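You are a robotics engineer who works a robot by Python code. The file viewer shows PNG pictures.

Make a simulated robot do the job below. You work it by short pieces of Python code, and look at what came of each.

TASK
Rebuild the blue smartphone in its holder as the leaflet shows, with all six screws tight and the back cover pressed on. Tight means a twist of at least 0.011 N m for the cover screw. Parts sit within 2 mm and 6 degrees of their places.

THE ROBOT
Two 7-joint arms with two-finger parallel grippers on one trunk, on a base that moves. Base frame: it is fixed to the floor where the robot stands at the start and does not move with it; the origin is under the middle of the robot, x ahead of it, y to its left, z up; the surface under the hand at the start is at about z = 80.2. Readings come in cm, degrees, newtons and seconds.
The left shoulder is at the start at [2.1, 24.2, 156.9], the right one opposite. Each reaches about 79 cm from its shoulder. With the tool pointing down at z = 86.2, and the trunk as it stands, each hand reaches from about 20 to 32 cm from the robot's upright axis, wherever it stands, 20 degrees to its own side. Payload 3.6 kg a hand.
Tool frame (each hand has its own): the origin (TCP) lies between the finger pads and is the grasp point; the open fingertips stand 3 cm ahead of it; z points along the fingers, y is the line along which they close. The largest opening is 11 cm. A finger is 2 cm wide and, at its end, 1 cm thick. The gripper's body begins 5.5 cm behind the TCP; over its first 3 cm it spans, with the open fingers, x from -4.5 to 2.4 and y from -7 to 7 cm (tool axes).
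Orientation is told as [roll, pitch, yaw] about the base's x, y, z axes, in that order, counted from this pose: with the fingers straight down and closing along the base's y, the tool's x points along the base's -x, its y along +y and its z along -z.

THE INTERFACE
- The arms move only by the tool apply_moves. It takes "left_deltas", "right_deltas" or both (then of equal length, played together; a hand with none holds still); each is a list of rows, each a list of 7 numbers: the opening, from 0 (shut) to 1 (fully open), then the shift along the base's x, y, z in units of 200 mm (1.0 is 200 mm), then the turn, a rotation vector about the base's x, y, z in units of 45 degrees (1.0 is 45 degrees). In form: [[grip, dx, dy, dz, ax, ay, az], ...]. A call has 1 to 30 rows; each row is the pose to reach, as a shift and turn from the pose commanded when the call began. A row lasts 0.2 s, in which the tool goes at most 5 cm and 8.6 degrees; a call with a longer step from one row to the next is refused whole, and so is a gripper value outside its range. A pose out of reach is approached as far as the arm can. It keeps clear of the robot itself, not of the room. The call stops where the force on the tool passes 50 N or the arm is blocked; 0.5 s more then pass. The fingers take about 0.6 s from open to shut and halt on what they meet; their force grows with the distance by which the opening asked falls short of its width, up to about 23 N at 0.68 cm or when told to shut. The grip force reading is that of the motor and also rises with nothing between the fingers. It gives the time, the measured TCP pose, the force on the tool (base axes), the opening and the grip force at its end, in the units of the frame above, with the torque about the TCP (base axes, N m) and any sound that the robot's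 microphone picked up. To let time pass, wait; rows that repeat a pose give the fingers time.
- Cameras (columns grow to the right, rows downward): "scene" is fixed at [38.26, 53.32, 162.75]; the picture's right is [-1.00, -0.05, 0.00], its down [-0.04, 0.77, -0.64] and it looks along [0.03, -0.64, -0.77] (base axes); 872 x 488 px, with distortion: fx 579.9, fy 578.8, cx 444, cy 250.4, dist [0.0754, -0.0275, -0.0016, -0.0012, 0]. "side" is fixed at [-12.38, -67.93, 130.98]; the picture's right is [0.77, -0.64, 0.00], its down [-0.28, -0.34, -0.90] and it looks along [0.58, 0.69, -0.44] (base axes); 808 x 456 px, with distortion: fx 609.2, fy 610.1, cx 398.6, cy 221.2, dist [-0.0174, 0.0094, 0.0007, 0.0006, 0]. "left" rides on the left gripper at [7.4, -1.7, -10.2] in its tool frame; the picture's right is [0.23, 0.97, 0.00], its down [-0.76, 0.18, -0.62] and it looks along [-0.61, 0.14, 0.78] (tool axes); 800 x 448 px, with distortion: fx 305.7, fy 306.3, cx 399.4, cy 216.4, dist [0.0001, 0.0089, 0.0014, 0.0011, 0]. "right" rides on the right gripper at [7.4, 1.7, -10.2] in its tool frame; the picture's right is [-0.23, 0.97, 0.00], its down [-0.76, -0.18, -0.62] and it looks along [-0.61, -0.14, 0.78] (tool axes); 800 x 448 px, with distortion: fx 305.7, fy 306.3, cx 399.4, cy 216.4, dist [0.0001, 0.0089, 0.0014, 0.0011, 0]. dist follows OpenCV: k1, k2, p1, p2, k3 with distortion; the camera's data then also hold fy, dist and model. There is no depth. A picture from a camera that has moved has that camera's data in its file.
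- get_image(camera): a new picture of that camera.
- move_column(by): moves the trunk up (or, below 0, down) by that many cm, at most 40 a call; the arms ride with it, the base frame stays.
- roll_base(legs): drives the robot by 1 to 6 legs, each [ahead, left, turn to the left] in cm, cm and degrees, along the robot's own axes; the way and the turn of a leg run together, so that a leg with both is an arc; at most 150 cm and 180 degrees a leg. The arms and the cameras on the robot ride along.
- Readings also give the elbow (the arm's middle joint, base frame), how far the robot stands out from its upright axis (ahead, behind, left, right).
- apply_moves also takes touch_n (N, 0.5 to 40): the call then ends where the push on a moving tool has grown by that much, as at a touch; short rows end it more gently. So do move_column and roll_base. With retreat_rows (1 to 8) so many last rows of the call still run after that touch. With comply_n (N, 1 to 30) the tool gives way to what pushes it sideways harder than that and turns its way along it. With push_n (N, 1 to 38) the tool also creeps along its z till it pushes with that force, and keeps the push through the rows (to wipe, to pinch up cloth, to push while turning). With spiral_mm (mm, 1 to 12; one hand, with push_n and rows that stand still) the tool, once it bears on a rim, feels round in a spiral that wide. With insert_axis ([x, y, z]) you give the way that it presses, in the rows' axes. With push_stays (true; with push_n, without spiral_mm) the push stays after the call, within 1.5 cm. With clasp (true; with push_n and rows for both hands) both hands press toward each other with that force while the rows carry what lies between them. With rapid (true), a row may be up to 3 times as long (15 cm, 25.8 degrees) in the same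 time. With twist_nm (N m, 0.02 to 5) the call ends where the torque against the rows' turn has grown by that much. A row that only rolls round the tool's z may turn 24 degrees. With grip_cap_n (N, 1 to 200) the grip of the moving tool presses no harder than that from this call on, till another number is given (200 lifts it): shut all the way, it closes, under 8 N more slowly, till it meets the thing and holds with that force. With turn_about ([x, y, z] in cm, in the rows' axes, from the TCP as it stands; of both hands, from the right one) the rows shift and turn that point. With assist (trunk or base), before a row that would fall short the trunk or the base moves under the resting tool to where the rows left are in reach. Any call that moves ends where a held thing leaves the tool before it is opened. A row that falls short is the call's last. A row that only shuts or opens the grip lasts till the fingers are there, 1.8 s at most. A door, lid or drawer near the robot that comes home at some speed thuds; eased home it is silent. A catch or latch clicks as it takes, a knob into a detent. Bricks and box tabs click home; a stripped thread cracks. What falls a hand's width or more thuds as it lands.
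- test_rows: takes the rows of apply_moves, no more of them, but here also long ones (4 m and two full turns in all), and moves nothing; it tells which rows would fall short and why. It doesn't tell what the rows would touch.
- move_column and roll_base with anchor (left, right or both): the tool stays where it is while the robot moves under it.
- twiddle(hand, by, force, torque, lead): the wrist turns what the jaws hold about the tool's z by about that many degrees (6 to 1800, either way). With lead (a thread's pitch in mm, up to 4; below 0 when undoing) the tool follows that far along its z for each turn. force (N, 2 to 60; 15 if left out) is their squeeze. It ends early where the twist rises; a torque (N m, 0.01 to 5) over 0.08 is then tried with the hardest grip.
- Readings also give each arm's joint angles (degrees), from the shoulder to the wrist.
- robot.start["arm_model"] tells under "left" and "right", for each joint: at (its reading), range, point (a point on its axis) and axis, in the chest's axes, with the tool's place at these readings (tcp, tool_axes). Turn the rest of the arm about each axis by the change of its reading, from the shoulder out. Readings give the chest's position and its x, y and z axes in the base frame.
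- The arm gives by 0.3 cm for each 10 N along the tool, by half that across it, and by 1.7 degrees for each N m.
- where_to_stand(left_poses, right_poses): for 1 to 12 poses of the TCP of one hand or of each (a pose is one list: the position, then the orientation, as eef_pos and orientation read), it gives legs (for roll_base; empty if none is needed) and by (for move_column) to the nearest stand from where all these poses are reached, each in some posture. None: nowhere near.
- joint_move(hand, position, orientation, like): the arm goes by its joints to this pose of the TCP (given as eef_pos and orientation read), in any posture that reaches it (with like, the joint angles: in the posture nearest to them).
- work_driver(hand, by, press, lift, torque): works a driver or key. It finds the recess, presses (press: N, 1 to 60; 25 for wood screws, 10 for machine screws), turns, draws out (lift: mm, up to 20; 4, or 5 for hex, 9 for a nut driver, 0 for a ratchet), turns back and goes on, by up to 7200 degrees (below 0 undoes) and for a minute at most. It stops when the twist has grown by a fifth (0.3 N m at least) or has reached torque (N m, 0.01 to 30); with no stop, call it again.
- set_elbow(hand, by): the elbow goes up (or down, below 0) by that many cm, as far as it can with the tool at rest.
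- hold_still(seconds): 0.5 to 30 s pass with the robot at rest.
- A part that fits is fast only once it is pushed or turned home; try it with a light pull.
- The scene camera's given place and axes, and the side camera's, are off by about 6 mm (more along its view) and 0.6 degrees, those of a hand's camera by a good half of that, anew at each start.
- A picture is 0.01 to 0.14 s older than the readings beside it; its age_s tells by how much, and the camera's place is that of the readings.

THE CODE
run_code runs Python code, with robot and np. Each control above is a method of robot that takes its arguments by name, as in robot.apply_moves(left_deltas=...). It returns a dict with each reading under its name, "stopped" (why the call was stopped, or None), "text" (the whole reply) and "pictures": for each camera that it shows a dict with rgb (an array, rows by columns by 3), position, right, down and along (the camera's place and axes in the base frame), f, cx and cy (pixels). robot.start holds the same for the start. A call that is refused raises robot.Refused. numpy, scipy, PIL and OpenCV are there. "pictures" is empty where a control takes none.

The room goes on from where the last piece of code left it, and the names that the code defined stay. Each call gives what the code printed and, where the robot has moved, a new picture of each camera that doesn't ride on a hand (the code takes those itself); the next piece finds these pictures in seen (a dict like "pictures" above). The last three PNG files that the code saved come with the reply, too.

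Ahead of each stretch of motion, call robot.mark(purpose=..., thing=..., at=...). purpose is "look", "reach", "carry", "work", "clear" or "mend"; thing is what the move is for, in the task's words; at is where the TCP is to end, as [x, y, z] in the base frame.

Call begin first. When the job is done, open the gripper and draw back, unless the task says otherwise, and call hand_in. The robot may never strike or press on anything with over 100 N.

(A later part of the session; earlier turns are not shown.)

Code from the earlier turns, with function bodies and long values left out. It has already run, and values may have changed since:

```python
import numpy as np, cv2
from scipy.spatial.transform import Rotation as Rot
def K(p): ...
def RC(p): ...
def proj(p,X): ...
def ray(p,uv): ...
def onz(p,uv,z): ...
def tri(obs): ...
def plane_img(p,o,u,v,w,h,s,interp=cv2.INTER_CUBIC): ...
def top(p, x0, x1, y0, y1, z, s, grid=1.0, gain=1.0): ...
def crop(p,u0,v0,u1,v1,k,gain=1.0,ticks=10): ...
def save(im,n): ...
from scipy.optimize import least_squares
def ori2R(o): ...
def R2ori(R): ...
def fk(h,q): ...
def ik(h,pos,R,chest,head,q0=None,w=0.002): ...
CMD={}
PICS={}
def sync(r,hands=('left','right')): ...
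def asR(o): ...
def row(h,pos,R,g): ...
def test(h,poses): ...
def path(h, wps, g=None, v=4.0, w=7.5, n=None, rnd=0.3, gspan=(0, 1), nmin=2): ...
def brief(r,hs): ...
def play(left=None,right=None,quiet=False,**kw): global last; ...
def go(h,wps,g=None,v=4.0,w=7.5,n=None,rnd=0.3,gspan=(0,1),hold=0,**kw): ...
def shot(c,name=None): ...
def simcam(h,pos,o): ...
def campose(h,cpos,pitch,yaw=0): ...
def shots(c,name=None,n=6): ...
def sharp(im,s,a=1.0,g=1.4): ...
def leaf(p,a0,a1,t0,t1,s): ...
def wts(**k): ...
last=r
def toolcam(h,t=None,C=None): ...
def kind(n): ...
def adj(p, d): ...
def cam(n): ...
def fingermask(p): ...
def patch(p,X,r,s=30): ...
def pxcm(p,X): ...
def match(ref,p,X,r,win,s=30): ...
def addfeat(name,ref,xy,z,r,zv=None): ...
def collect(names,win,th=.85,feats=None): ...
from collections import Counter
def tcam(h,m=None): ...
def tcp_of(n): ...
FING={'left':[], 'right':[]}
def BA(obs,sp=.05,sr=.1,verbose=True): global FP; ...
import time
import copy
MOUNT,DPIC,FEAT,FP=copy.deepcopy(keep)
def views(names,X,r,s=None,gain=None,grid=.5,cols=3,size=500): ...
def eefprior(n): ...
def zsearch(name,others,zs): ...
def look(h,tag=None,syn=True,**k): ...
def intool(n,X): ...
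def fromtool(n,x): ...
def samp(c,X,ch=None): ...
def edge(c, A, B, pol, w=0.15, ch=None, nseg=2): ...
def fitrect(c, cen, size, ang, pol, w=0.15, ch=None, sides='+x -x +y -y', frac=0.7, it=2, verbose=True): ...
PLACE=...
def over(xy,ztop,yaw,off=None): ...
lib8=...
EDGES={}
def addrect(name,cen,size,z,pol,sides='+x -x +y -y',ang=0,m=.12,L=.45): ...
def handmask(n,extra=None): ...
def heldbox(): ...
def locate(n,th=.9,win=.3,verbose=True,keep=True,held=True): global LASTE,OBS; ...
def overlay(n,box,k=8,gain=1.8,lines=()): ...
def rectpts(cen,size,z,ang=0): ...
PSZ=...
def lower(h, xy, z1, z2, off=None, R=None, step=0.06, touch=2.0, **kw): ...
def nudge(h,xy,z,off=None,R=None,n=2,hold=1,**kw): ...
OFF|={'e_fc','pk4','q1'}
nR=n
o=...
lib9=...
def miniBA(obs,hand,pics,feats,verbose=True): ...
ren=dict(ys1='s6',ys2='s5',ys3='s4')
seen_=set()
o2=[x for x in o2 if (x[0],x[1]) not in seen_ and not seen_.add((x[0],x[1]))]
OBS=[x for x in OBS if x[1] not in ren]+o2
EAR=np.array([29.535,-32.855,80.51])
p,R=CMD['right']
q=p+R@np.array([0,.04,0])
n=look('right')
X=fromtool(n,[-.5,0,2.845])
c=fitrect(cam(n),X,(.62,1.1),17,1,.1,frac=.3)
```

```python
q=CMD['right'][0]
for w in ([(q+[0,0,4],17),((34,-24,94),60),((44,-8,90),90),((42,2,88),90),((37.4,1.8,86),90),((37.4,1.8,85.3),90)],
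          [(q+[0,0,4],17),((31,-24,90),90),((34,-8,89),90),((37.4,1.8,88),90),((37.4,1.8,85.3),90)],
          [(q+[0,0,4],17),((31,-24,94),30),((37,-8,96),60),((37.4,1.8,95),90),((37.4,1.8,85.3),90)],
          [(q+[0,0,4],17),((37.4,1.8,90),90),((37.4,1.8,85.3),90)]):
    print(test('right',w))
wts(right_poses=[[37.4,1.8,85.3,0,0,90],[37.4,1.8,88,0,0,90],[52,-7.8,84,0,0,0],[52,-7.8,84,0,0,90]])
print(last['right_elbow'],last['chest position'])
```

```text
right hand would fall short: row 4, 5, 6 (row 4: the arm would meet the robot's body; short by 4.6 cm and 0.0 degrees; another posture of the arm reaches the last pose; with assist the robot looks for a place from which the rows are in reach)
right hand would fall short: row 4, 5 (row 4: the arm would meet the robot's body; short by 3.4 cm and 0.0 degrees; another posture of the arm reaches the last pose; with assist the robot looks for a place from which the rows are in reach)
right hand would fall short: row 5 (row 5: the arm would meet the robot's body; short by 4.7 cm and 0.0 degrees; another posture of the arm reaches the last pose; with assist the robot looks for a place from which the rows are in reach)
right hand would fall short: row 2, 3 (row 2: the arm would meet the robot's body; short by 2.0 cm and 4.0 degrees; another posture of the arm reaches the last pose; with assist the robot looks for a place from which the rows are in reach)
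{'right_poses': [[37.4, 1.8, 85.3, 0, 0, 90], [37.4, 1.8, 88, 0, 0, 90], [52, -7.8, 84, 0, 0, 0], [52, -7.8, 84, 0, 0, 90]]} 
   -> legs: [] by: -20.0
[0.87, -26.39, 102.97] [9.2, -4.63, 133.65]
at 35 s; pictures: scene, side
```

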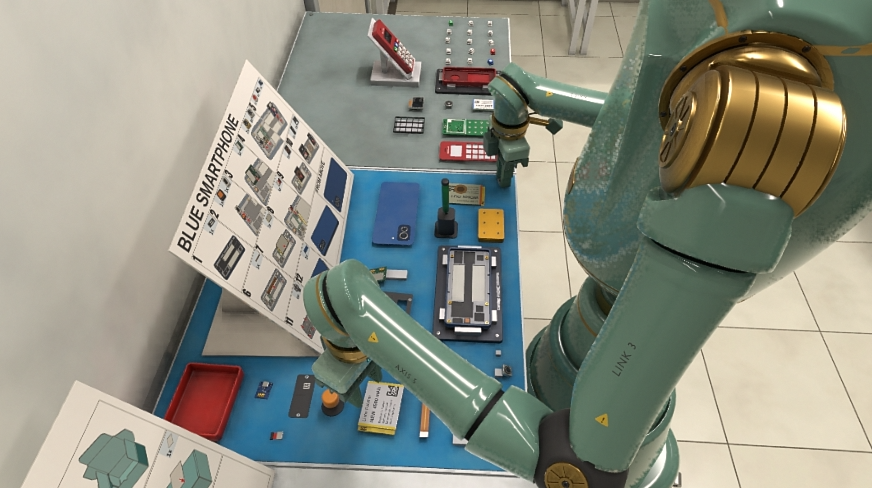

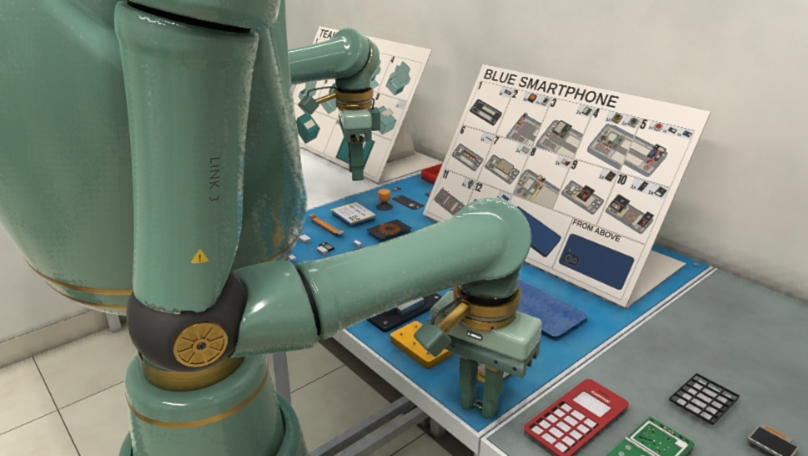

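```python
H=dict(hand='right',top=np.array([-.57,-.008,2.845]),h=.3,size=(.95,1.55))
w=[(q+[0,0,5],17),((31,-24,94),30),((37,-6,96),70),((37.4,0,96),88)]
print(test('right',w))
robot.mark(purpose='carry',thing='earpiece',at=[37.36,1.75,85.5])
go('right',w,v=3.5)
r=robot.move_column(by=-8,anchor='left'); last=r; brief(r,['left','right']); print(r['chest position'],r['right_elbow'],r['left_elbow']); sync(r)
print(test('right',[((37.4,1.8,86.5),90),((37.4,1.8,85.3),90)]))
n=look('right')
save(crop(PICS[n],200,0,600,270,4,ticks=20),'a.png')
```

```text
every row is in reach
  right t 38.8 pos [37.25, 0.02, 96.12] ori [0.1, 0.2, 88.2] F [-0.3, -0.1, 0.2] gap 1.55 gF 6.9 q [30, -10, -66, 91, 146, 143, 96]
  >> right joints allow a turn about the tool's z of: [0.0, -280.0]
  left t 40.8 pos [49.9, 17.93, 91.02] ori [-0.3, 0.3, -29.9] F [-0.6, 0.1, -0.7] gap 3.35 gF 0.1 q [16, 43, -19, 118, 99, -138, 69]
  right t 40.8 pos [37.26, 0.01, 87.96] ori [0.1, 0.1, 88.1] F [-0.4, 0.6, -0.6] gap 1.55 gF 6.7 q [32, -10, -68, 93, 146, 144, 98]
[10.86, -5.05, 126.0] [23.44, -24.36, 99.36] [29.06, 36.71, 103.2]
every row is in reach
<string>:25: RuntimeWarning: invalid value encountered in cast
R_14 TCP [37.264  0.059 87.973] [0.14, 0.05, 87.96] read [37.26  0.01 87.96] cmd [37.26  0.01 87.96] feat 13  med 0.37 max 0.82 | edges 27 med 0.07 max 1.24
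at 41 s; pictures: scene, side, a.png
```

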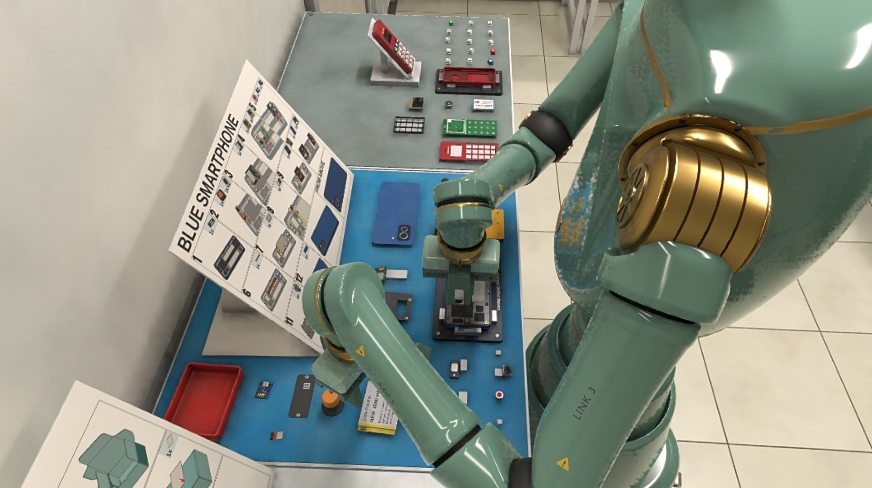

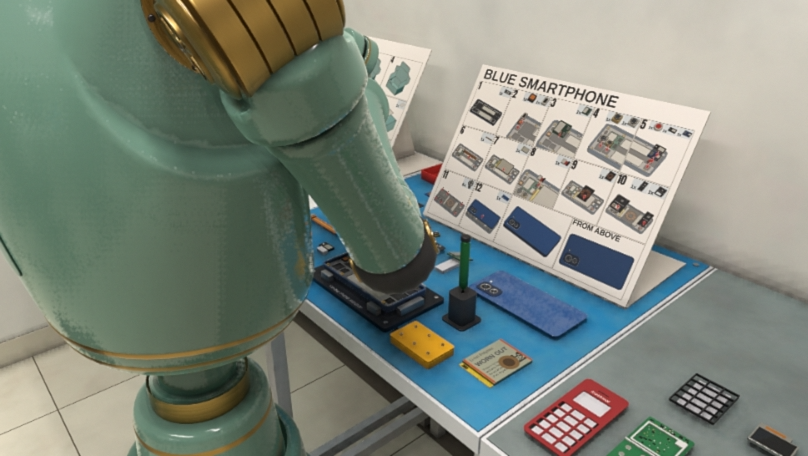

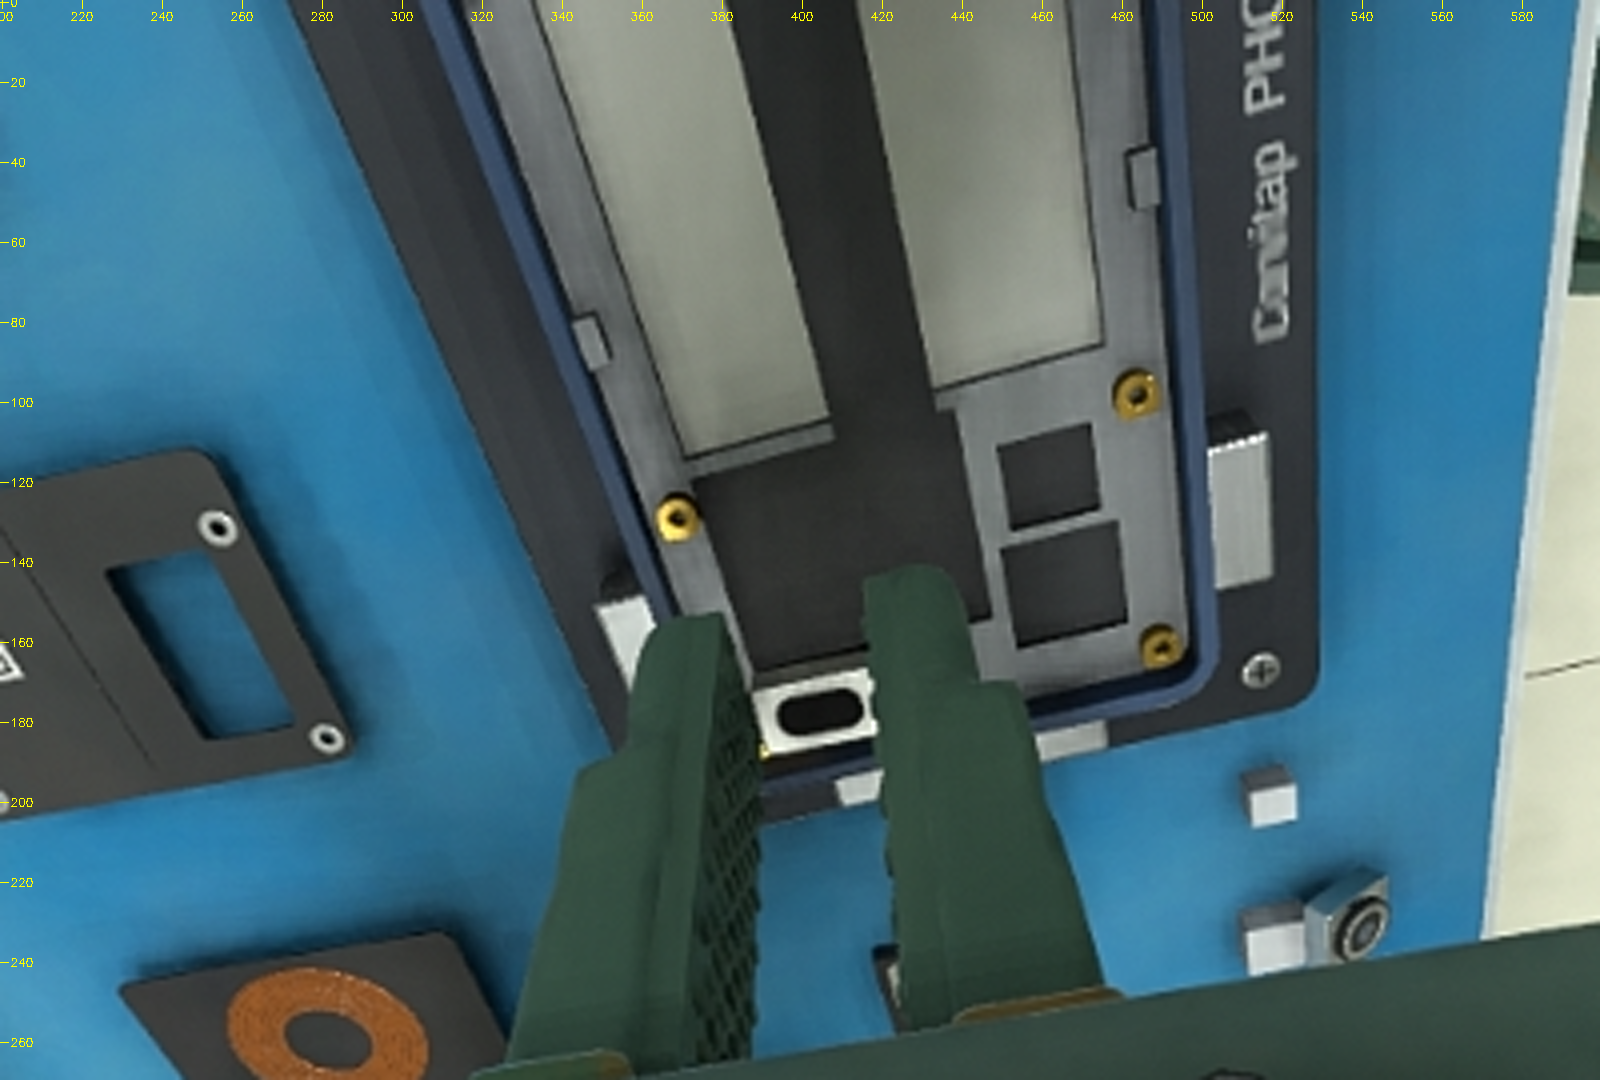

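```python
import warnings; warnings.filterwarnings('ignore')
def earfit(n):
    X=fromtool(n,H['top']); yaw=R2ori(tcp_of(n)[1])[2]
    a=fitrect(cam(n),X,(.97,1.55),yaw,-1,.1,sides='+x -x',frac=.5,verbose=False); b=fitrect(cam(n),X,(.6,1.1),yaw,1,.1,frac=.3,verbose=False)
    print('outline',intool(n,a[0]).round(3),a[1].round(3),round(a[2]-yaw,2),'oval',intool(n,b[0]).round(3),b[1].round(3),'world',b[0].round(3))
earfit(n)
for k in ('c1','c2'): fitrect(cam(n),PLACE[k]+(82.06,),PSZ[k],0,1,.1)
tg=over(PLACE['ear'],82.66+.155,90); print(tg[0])
go('right',[(tg[0]+[0,0,.7],90),tg],v=1.2,hold=2)
n=look('right'); earfit(n)
save(overlay(n,(330,120,500,240),8,1.2,[(rectpts(PLACE[k],PSZ[k],82.06),(255,0,0)) for k in ('c1','ear','mb')]),'a.png')
```

```text
outline [-0.579 -0.008  2.845] [0.97 1.55] -0.23 oval [-0.587 -0.008  2.845] [0.592 1.087] world [37.286  0.643 85.127]
rect [33.776  1.36  82.06 ] [1.659 1.651] -0.4 res 0.005
rect [33.767 -0.282 82.06 ] [1.259 1.257] -0.21 res 0.002
[37.355  1.735 85.66 ]
  right t 42.9 pos [37.26, 1.7, 85.84] ori [-0.2, -0.1, 90.0] F [0.0, -1.2, 0.1] gap 1.55 gF 6.3 q [33, -11, -72, 87, 154, 133, 106]
  >> left_mean force: [-0.28, -0.03, -0.08]
  >> right_mean force: [-0.28, 0.17, -0.22]
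  >> right joints allow a turn about the tool's z of: [0.0, -280.0]
R_15 TCP [37.313  1.696 85.656] [-0.22, -0.12, 89.97] read [37.26  1.7  85.84] cmd [37.35  1.74 85.66] feat 13  med 0.50 max 1.19 | edges 30 med 0.11 max 1.97
outline [-0.579 -0.008  2.845] [0.976 1.55 ] -0.15 oval [-0.588 -0.007  2.845] [0.593 1.088] world [37.331  2.29  82.812]
at 43 s; pictures: scene, side, a.png
```

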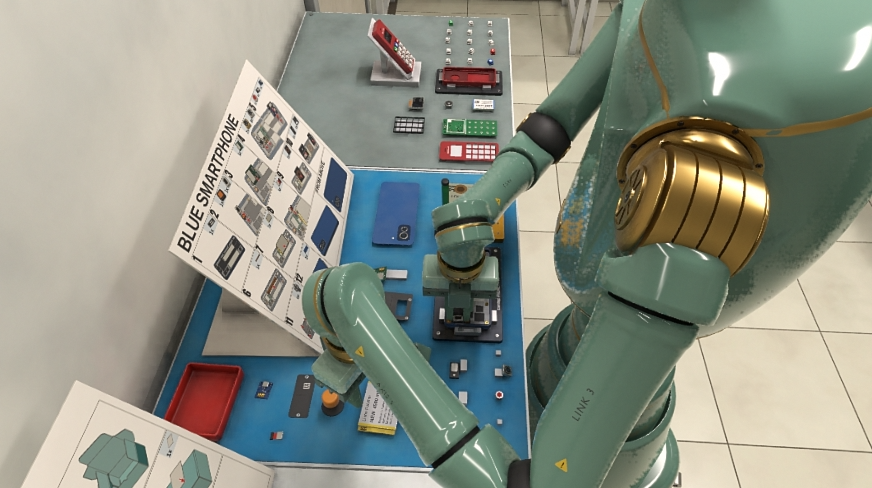

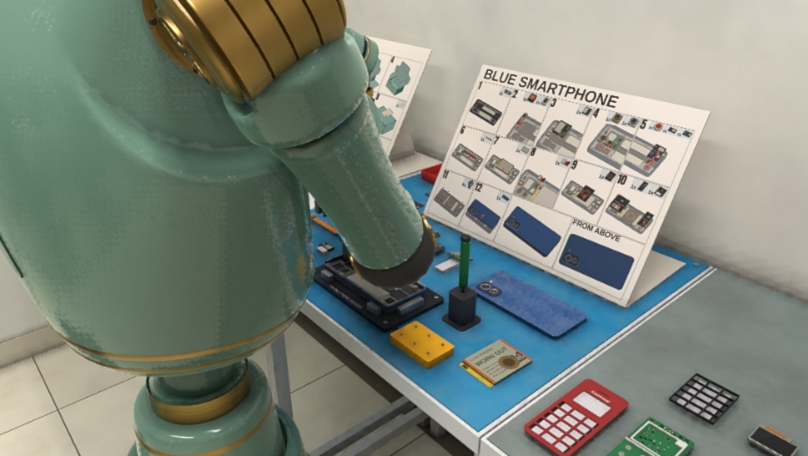

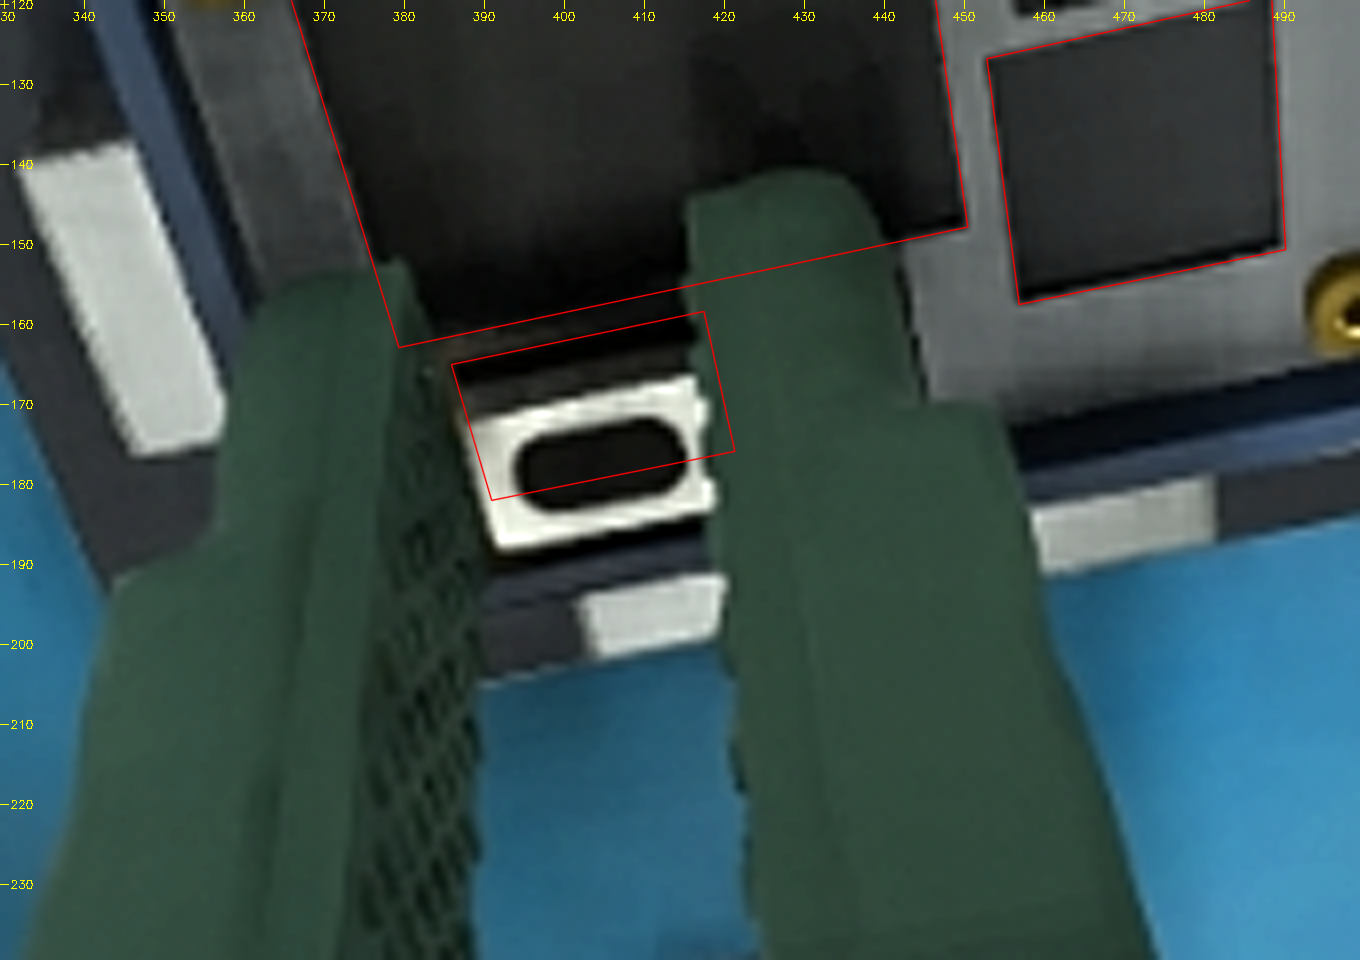

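```python
lib10=r'''
EOBS={}
_locate=locate
def locate(n,**k):
    r=_locate(n,**k); EOBS[n]=LASTE[1]; return r
def fullBA(pics,feats,hands=('left','right'),freeZ=True,verbose=True):
    global EZ
    k=6*len(hands); ih={h:6*i for i,h in enumerate(hands)}
    x0=np.concatenate([MOUNT[h] for h in hands]+[np.zeros(1)]+[DPIC.get(n,np.zeros(6)) for n in pics]+[FEAT[f]['X'] for f in feats]); iz=k; k+=1
    ib={n:k+6*i for i,n in enumerate(pics)}; ic={f:k+6*len(pics)+3*i for i,f in enumerate(feats)}
    by={n:[] for n in pics}
    for n,f,uv in OBS:
        if f in FEAT and (n in pics or kind(n) in('scene','side')): by.setdefault(n,[]).append((f,uv))
    for n in by: PICS[n]['M']=Rot.from_matrix(RC(PICS[n])).as_matrix()
    pr={n:(eefprior(n)/2 if 'eef' in PICS[n] else np.zeros(6)) for n in pics}; fixed={n:cam(n) for n in by if n not in pics}; X0=np.array([FEAT[f]['X'] for f in feats]).ravel()
    EE={n:[np.array([a[i] for a in EOBS[n]]) for i in(1,2,3)] for n in pics if EOBS.get(n)}
    UU={n:np.array([u for _,u in l]) for n,l in by.items() if l}
    def block(n,x):
        c=fixed[n] if n in fixed else adj(PICS[n],(x[ih[kind(n)]:ih[kind(n)]+6] if kind(n) in ih else MOUNT[kind(n)])+x[ib[n]:ib[n]+6]); o=[]; e=e2=np.zeros(0)
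        if by[n]:
            e=proj(c,np.array([x[ic[f]:ic[f]+3] if f in ic else FEAT[f]['X'] for f,_ in by[n]]))-UU[n]; sg=.6 if n in fixed else .3
            a=np.linalg.norm(e,axis=1,keepdims=True)/sg; o.append((e/sg*np.sqrt(np.log1p(a*a/2)*2/(a*a+1e-9))).ravel())
        if n in EE:
            e2=((proj(c,EE[n][0]+[0,0,x[iz]])-EE[n][1])*EE[n][2]).sum(1); a=e2/.2; o.append(a*np.sqrt(np.log1p(a*a/2)*2/(a*a+1e-9)))
        if n in ib: o.append((x[ib[n]:ib[n]+6]-pr[n])/([.05]*3+[.06]*3))
        return np.concatenate(o) if o else np.zeros(0),e,e2
    def rest(x):
        out=[]
        for h in hands:
            F=np.array(FING[h]); X=np.c_[F[:,1]*FP[0],F[:,2]*(F[:,0]/2+FP[1]),np.full(len(F),FP[2])]; m=x[ih[h]:ih[h]+6]
            out.append((proj(tcam(h,m),X)-F[:,3:5]).ravel()/.4); out.append(m/([.3]*3+[.35]*3))
        out.append([x[iz]/(.2 if freeZ else 1e-4)]); out.append((x[k+6*len(pics):]-X0)/.3); return np.concatenate(out)
    def res(x): return np.concatenate([block(n,x)[0] for n in by]+[rest(x)])
    def jac(x):
        rows=[]
        for n in by:
            r0=block(n,x)[0]; J=np.zeros((len(r0),len(x))); idx=[iz]+([*range(ih[kind(n)],ih[kind(n)]+6)] if kind(n) in ih else [])+([*range(ib[n],ib[n]+6)] if n in ib else [])
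            for i in idx: y=x.copy(); y[i]+=1e-5; J[:,i]=(block(n,y)[0]-r0)/1e-5
            for a in range(3):
                y=x.copy(); y[k+6*len(pics)+a::3]+=1e-5; d=(block(n,y)[0]-r0)/1e-5
                for j,(f,_) in enumerate(by[n]):
                    if f in ic: J[2*j:2*j+2,ic[f]+a]=d[2*j:2*j+2]
            rows.append(J)
        r0=rest(x); J=np.zeros((len(r0),len(x)))
        for i in range(k): y=x.copy(); y[i]+=1e-5; J[:,i]=(rest(y)-r0)/1e-5
        m=3*len(feats)
        if m: J[-m:,-m:]=np.eye(m)/.3
        return np.vstack(rows+[J])
    s=least_squares(res,x0,jac,max_nfev=25); x=s.x
    for h in hands: MOUNT[h]=x[ih[h]:ih[h]+6]
    for n in pics: DPIC[n]=x[ib[n]:ib[n]+6]
    for f in feats: FEAT[f]['X']=x[ic[f]:ic[f]+3]
    if verbose:
        print('cost',round(s.cost,1),'dz',x[iz].round(3),{h:MOUNT[h].round(3) for h in hands})
        for n in by:
            _,e,e2=block(n,x); print(' ',n,len(e),len(e) and np.median(np.linalg.norm(e,axis=1)).round(2),len(e2),len(e2) and np.median(abs(e2)).round(2),(DPIC[n]-pr[n]).round(3) if n in ib else '')
    return x[iz]
'''
open('lib10.py','w').write(lib10); exec(lib10)
bak=copy.deepcopy((MOUNT,DPIC,FEAT,OBS))
Hs=H
OFF-= {'e_fc','pk4','q1'}
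for m in ('L2','L3','L4'):
    D=DPIC[m].copy(); locate(m,keep=False,held=False,verbose=False); DPIC[m]=D
OFF|={'e_fc','pk4','q1'}
H=dict(top=np.array([0.543,0.008,2.77]),h=.42,size=(.95,.95))
for m in ('L_3','L_6','L_9'): locate(m,verbose=False)
H=Hs
for m in ('R_14','R_15'): locate(m,verbose=False)
pics=['0left','L1','L2','L3','L4','L5','L_1','L_3','L_6','L_9','L_10','0right','R1','R2','R_11','R_14','R_15']
cnt=Counter(o[1] for o in OBS if o[0] in pics); feats=[f for f in FEAT if cnt[f]>=2 and any(o[0]==FEAT[f]['ref'] and o[1]==f for o in OBS)]
t=time.time(); dz=fullBA(pics,feats); print(time.time()-t)
print({f:(FEAT[f]['X']-bak[2][f]['X']).round(2).tolist() for f in feats if np.abs(FEAT[f]['X']-bak[2][f]['X']).max()>.04})
print(tcp_of('R_15')[0]); earfit('R_15')
b=fitrect(cam('R_11'),EAR,(.6,1.1),16.7,1,.1,frac=.3); b=fitrect(cam('R_12'),EAR,(.6,1.1),16.7,1,.1,frac=.3)
```

```text
cost 129.1 dz -0.016 {'left': array([ 0.231, -0.217, -0.173, -0.346,  0.194,  0.106]), 'right': array([-0.109,  0.223, -0.003,  0.094,  0.105,  0.163])}
  0left 28 0.08 0 0 [ 0.057  0.019  0.031 -0.025  0.052  0.012]
  L1 11 0.07 0 0 [ 0.07  -0.019  0.019  0.006  0.046  0.007]
  L2 52 0.1 92 0.09 [ 0.028  0.009  0.013 -0.03  -0.023  0.022]
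  L3 48 0.07 91 0.06 [ 0.044 -0.054 -0.048  0.038 -0.016  0.006]
  L4 24 0.11 53 0.05 [ 0.013 -0.064  0.065  0.008 -0.001 -0.032]
  L5 10 0.09 0 0 [ 0.043  0.017  0.034  0.005 -0.002  0.009]
  L_1 8 0.07 0 0 [-0.041 -0.005 -0.075 -0.009  0.008  0.016]
  L_3 14 0.06 7 0.05 [ 0.022 -0.     0.033  0.002  0.001  0.011]
  L_6 14 0.11 6 0.04 [-0.011  0.012 -0.033  0.005 -0.004  0.008]
  L_9 15 0.12 15 0.06 [ 0.015  0.002 -0.061  0.016  0.051 -0.025]
  L_10 13 0.12 0 0 [ 0.012  0.09   0.014 -0.037 -0.002 -0.014]
  0right 16 0.11 0 0 [-0.011 -0.056 -0.033  0.056  0.031 -0.049]
  R1 4 0.14 0 0 [-0.022  0.039  0.029 -0.036 -0.028  0.017]
  R2 2 0.05 0 0 [-0.043 -0.022  0.018  0.005 -0.022 -0.016]
  R_11 8 0.08 0 0 [-0.004  0.069 -0.008 -0.029  0.009 -0.01 ]
  R_14 13 0.08 27 0.07 [ 0.011  0.051  0.007 -0.022 -0.026  0.042]
  R_15 12 0.15 30 0.1 [-0.025 -0.012  0.118 -0.002 -0.008  0.048]
  0scene 46 0.21 0 0 
  0side 41 0.21 0 0 
2.343956470489502
{'c9': [0.01, 0.05, 0.13]}
[37.31124143  1.68888556 85.65265595]
outline [-0.578 -0.008  2.845] [0.975 1.55 ] -0.2 oval [-0.586 -0.007  2.845] [0.592 1.087] world [37.329  2.281 82.809]
rect [ 29.543 -32.856  80.51 ] [0.598 1.094] 16.67 res 0.004
rect [ 29.575 -32.813  80.51 ] [0.598 1.095] 17.38 res 0.004
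at 43 s; pictures: none, as the robot has not moved
```

```python
H['top']=np.array([-.582,-.008,2.845]); CMD['right']=tcp_of('R_15')
nudge('right',PLACE['ear'],85.41,n=3,hold=2)
n=look('right',syn=False); earfit(n)
save(overlay(n,(330,120,500,240),8,1.2,[(rectpts(PLACE[k],PSZ[k],82.06),(255,0,0)) for k in ('c1','ear','mb')]),'a.png')
```

```text
delta [ 0.032  0.028 -0.243]
  right t 44.0 pos [37.24, 1.68, 85.51] ori [-0.2, -0.2, 90.0] F [-0.2, -0.6, -0.8] gap 1.55 gF 6.7 q [33, -11, -71, 87, 154, 133, 106]
  >> left_mean force: [0.05, 0.6, 0.07]
  >> right_mean force: [-0.15, -0.2, 0.22]
  >> right joints allow a turn about the tool's z of: [0.0, -280.0]
R_16 TCP [37.393  1.785 85.411] [-0.19, -0.24, 89.95] read [37.24  1.68 85.51] cmd [37.34  1.72 85.41] feat 14  med 0.48 max 1.76 | edges 31 med 0.09 max 1.47
outline [-0.578 -0.008  2.845] [0.976 1.55 ] -0.12 oval [-0.586 -0.007  2.845] [0.593 1.086] world [37.41   2.383 82.568]
at 44 s; pictures: scene, side, a.png
```

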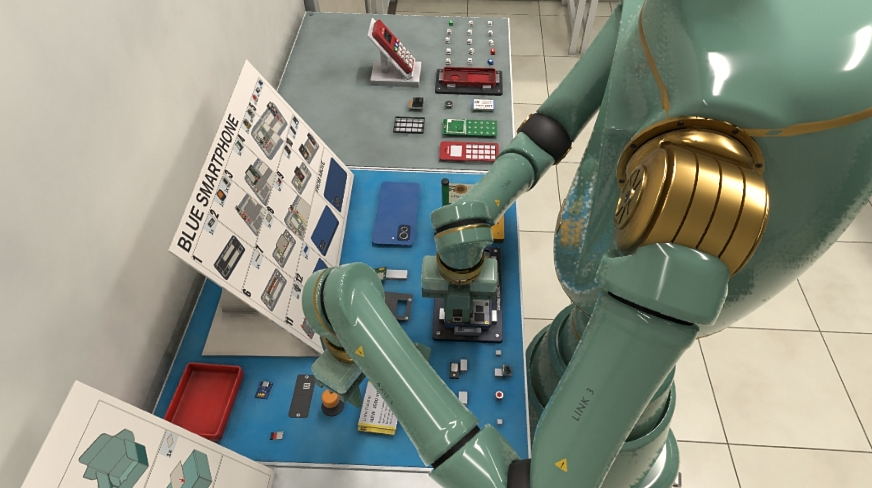

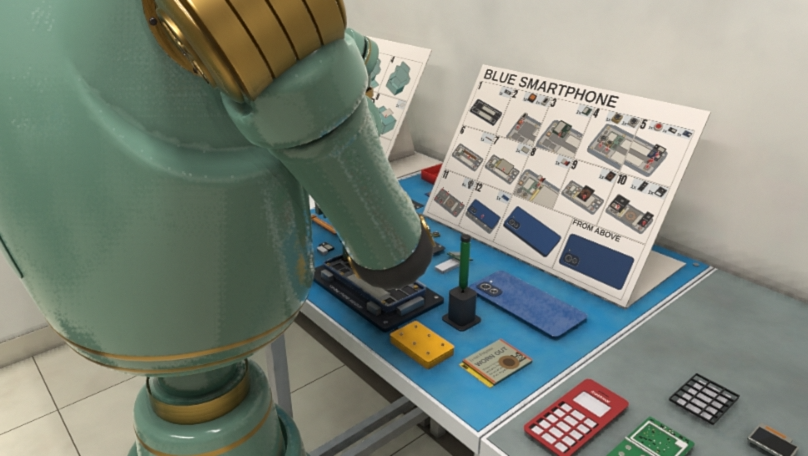

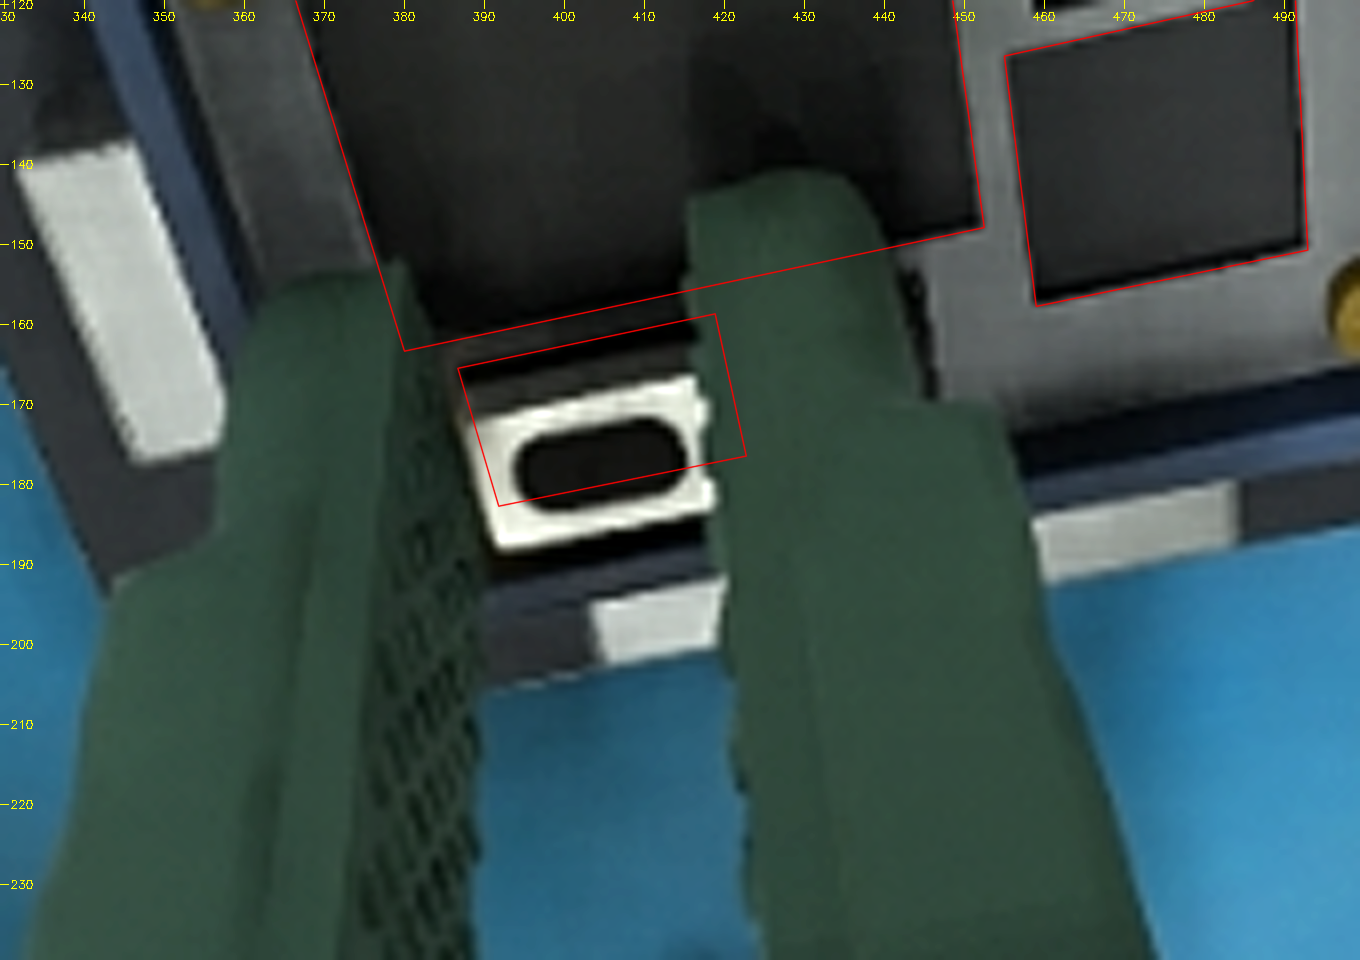

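```python
lib8=lib8.replace("l.append((fn,X,m[0],max(","l.append((fn,f['X'],m[0],max("); open('lib8.py','w').write(lib8)
_E=EDGES; exec(lib8); EDGES=_E; _O=EOBS; exec(lib10); EOBS=_O
CMD['right']=locate(n); earfit(n)
nudge('right',PLACE['ear'],85.34,n=2,hold=2)
n=look('right',syn=False); earfit(n)
```

```text
R_16 TCP [37.393  1.785 85.411] [-0.19, -0.24, 89.95] read [37.24  1.68 85.51] cmd [37.34  1.72 85.41] feat 14  med 0.26 max 1.86 | edges 31 med 0.09 max 1.47
outline [-0.578 -0.008  2.845] [0.976 1.55 ] -0.12 oval [-0.586 -0.007  2.845] [0.593 1.086] world [37.41   2.383 82.569]
delta [-0.048 -0.074 -0.071]
  right t 44.9 pos [37.52, 1.6, 85.41] ori [-0.2, -0.2, 90.0] F [-1.7, -0.6, 1.9] gap 1.55 gF 6.5 q [33, -11, -71, 87, 154, 133, 106]
  >> left_mean force: [-0.49, -0.55, 0.29]
  >> right_mean force: [-0.24, -0.41, 1.35]
  >> right joints allow a turn about the tool's z of: [0.0, -280.0]
R_17 TCP [37.347  1.686 85.416] [-0.13, -0.29, 89.97] read [37.52  1.6  85.41] cmd [37.34  1.71 85.34] feat 14  med 0.26 max 1.92 | edges 30 med 0.06 max 0.31
outline [-0.577 -0.008  2.845] [0.977 1.55 ] -0.15 oval [-0.587 -0.007  2.845] [0.593 1.088] world [37.36   2.287 82.574]
at 45 s; pictures: scene, side
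```

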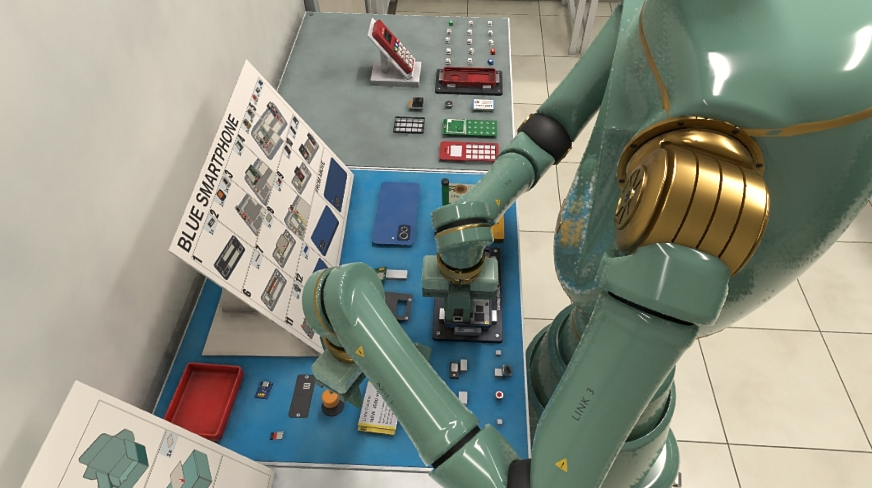

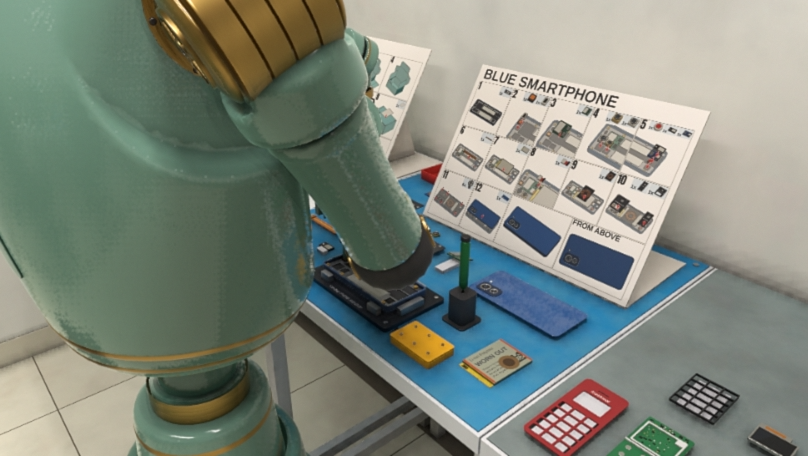

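```python
p,R=CMD['right']
robot.mark(purpose='clear',thing='earpiece',at=list(p+[0,0,1]))
play(right=[(p,R,.158),(p,R,.158)])
Hs=H; H={}
n=look('right',syn=False)
save(overlay(n,(330,120,500,240),8,1.5,[(rectpts(PLACE[k],PSZ[k],82.06),(255,0,0)) for k in ('c1','ear','mb')]),'a.png')
b=fitrect(cam(n),(37.363,2.305,82.2),(.6,1.1),90,1,.12,frac=.3)
```

```text
right t 45.5 pos [37.26, 1.65, 85.4] ori [0.1, -0.2, 89.9] F [-2.7, 0.7, 2.0] gap 1.97 gF 0.0 q [33, -11, -71, 87, 154, 133, 106]
  >> left_mean force: [-0.09, 0.12, 0.09]
  >> right_mean force: [-2.39, -0.61, 1.56]
  >> right joints allow a turn about the tool's z of: [0.0, -280.0]
R_18 TCP [37.22   1.698 85.423] [0.06, -0.22, 89.99] read [37.26  1.65 85.4 ] cmd [37.34  1.71 85.34] feat 13  med 0.33 max 1.80 | edges 31 med 0.10 max 1.34
rect [37.352  2.389 82.2  ] [0.596 1.09 ] 92.2 res 0.006
at 46 s; pictures: scene, side, a.png
```

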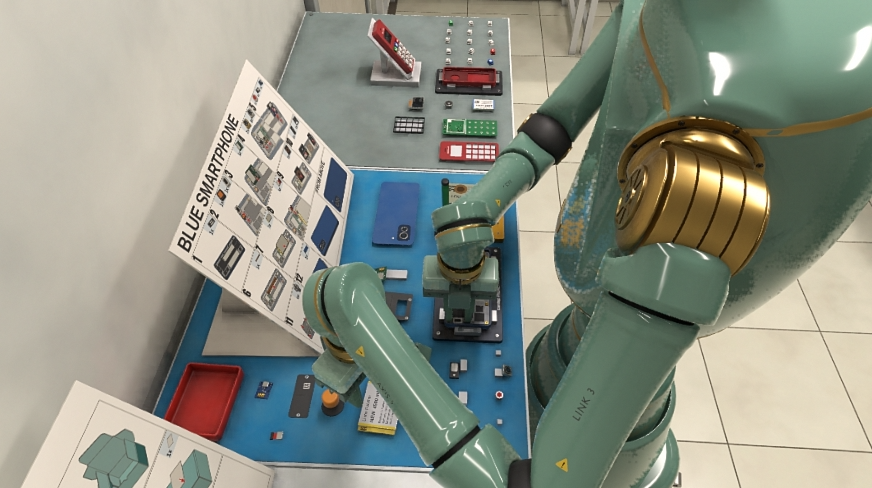

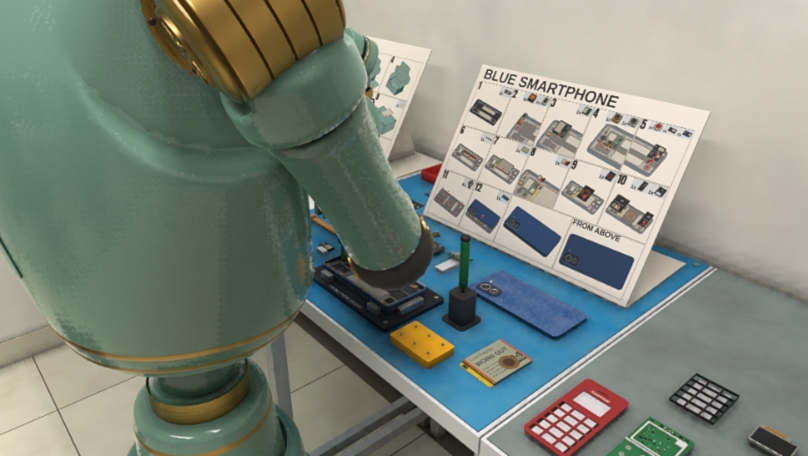

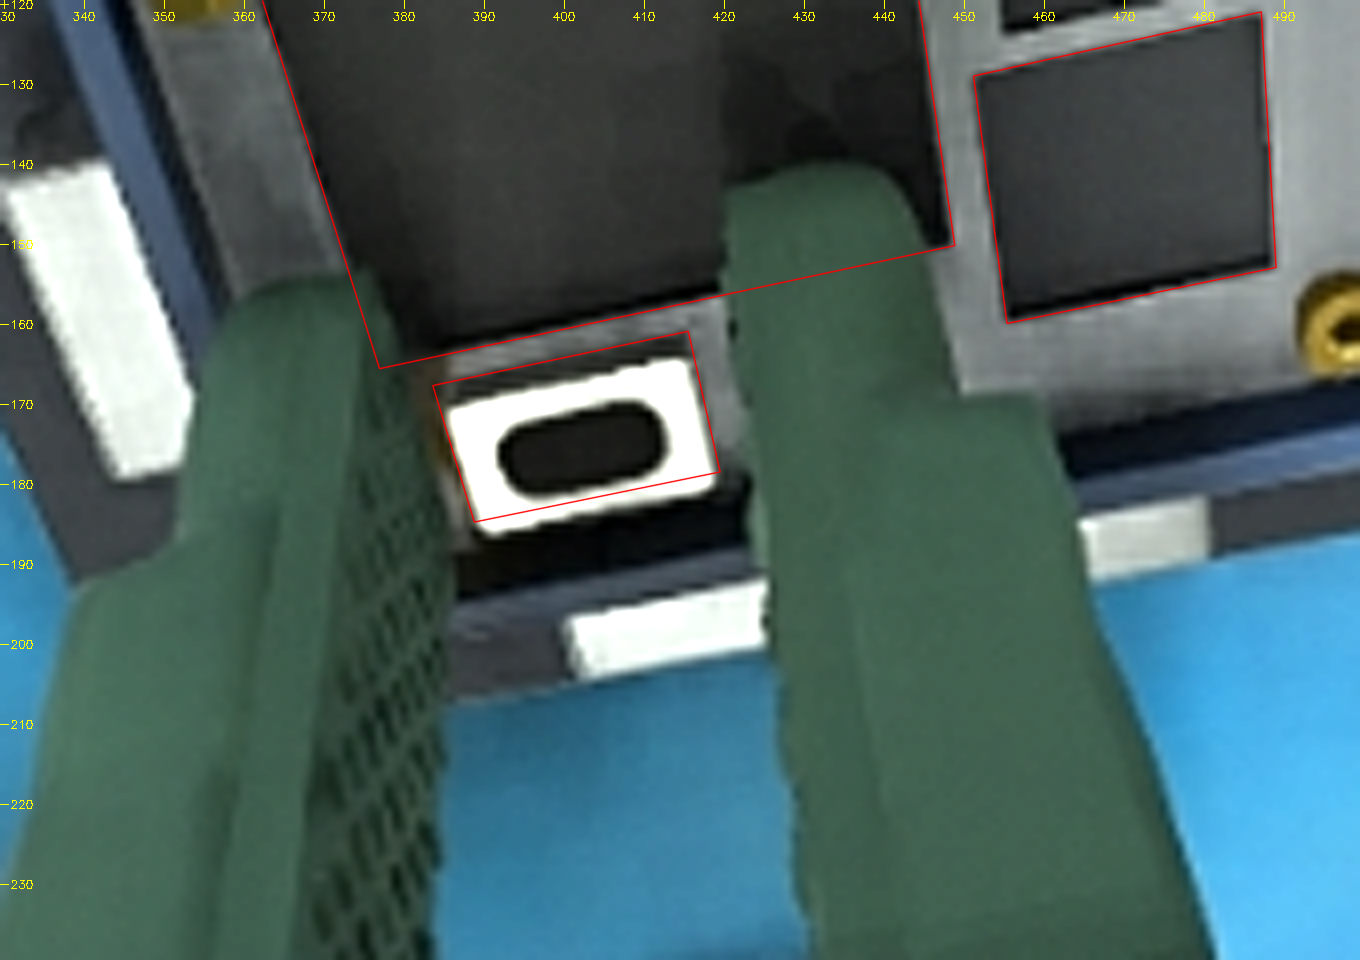

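```python
save(np.vstack([np.hstack([crop(PICS['L1'],360,40,415,130,8,gain=1.7),crop(PICS['L2'],350,140,405,230,8,gain=1.7),crop(PICS['0right'],572,75,627,165,8)]),np.hstack([crop(PICS['0side'],428,240,483,285,8),crop(PICS['0left'],255,90,310,135,8,gain=1.7),crop(PICS['0scene'],360,255,415,300,8)])]),'a.png')
```

```text
at 46 s; pictures: a.png
```

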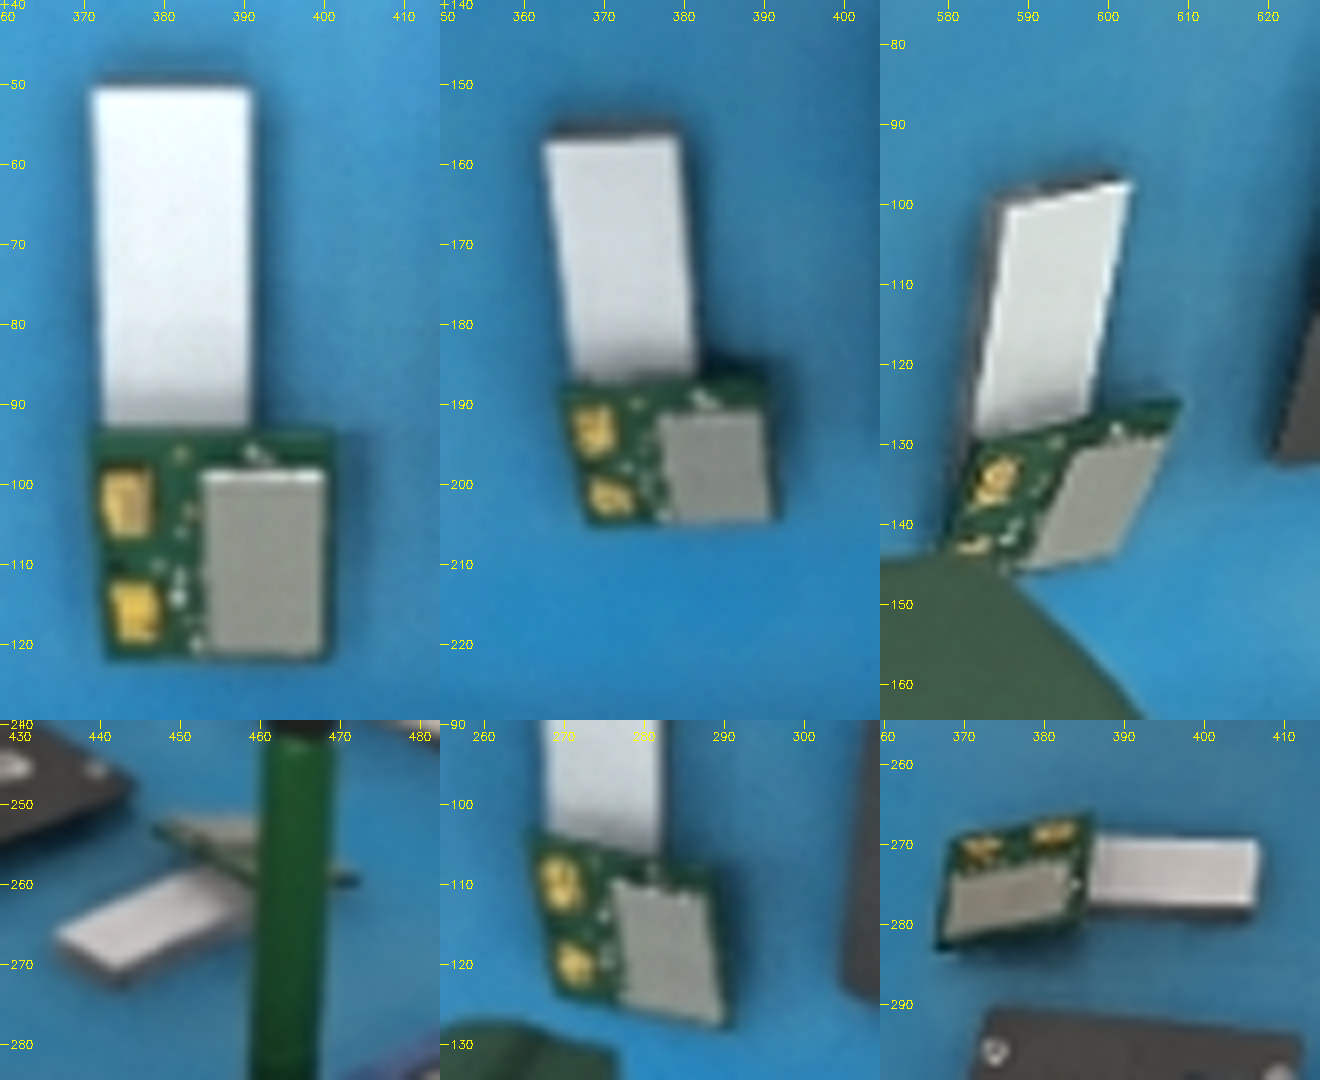

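```python
def T(**k): 
    X,e=tri([(cam(n.lstrip('_')),uv) for n,uv in k.items()]); print(X.round(2),[np.round(a,1).tolist() for a in e]); return X
A=T(L1=(370.5,93),L2=(364,187.7),_0right=(582.5,129.5),_0left=(265.3,103.2),_0scene=(386.3,266))
B=T(L1=(401.2,93),L2=(390.5,186.3),_0right=(609.3,124),_0left=(288.6,108.5),_0side=(446.5,253))
C=T(L1=(401,122),L2=(392.5,204.6),_0left=(291.2,128.3),_0scene=(366.5,283.3))
D=T(L1=(372.8,122),L2=(367.6,205.3),_0left=(268.8,123.7),_0scene=(368,269.2),_0side=(472.5,259.5))
print(np.linalg.norm(A-B),np.linalg.norm(C-D),np.linalg.norm(A-D),np.linalg.norm(B-C))
T(L1=(371,50.7),L2=(362.2,157.2),_0right=(587.2,100.5),_0scene=(406.8,269.7),_0side=(442,270.5))
T(L1=(390.8,50.7),L2=(379.2,156.3),_0right=(602.8,97.3),_0scene=(406.3,277.6),_0side=(434.3,266))
T(L1=(384.8,98.5),L2=(376.7,191),_0right=(595.7,131.5),_0left=(276,109.2),_0scene=(383.2,271.8))
T(L1=(399.8,121.2),L2=(391,204.5),_0right=(600.8,143.3),_0left=(289.7,127.6),_0scene=(367.5,281.7))
```

```text
[50.33 -9.   81.24] [[-0.5, 0.2], [-0.3, -0.0], [0.4, 0.3], [-0.2, -0.1], [0.2, 0.5]]
[50.26 -5.92 81.37] [[0.0, 0.4], [-0.4, 0.6], [-0.4, 0.3], [0.1, -0.3], [-0.7, 0.2]]
[53.59 -5.84 80.28] [[0.2, 0.1], [-0.1, -0.2], [0.0, 0.0], [-0.0, -0.1]]
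[53.64 -8.93 80.26] [[-0.2, -0.0], [0.2, 0.0], [0.1, 0.2], [0.4, 0.2], [0.4, -0.2]]
3.08360263186994 3.0931086537423815 3.453110581748597 3.5040245325335526
[46.66 -8.79 80.79] [[-0.0, 0.0], [0.2, 0.2], [-0.2, -0.0], [0.2, 0.0], [0.1, -0.0]]
[46.64 -6.97 80.81] [[-0.2, 0.2], [-0.3, 0.4], [0.0, -0.4], [-0.1, 0.2], [-0.2, -0.1]]
[50.72 -7.52 81.54] [[0.1, 0.0], [-0.2, 0.5], [-0.0, -0.5], [-0.1, 0.1], [0.0, 0.1]]
[53.39 -5.99 80.53] [[0.0, -0.0], [0.0, -0.1], [-0.0, 0.4], [-0.0, -0.1], [0.1, 0.0]]
at 46 s; pictures: none, as the robot has not moved
```

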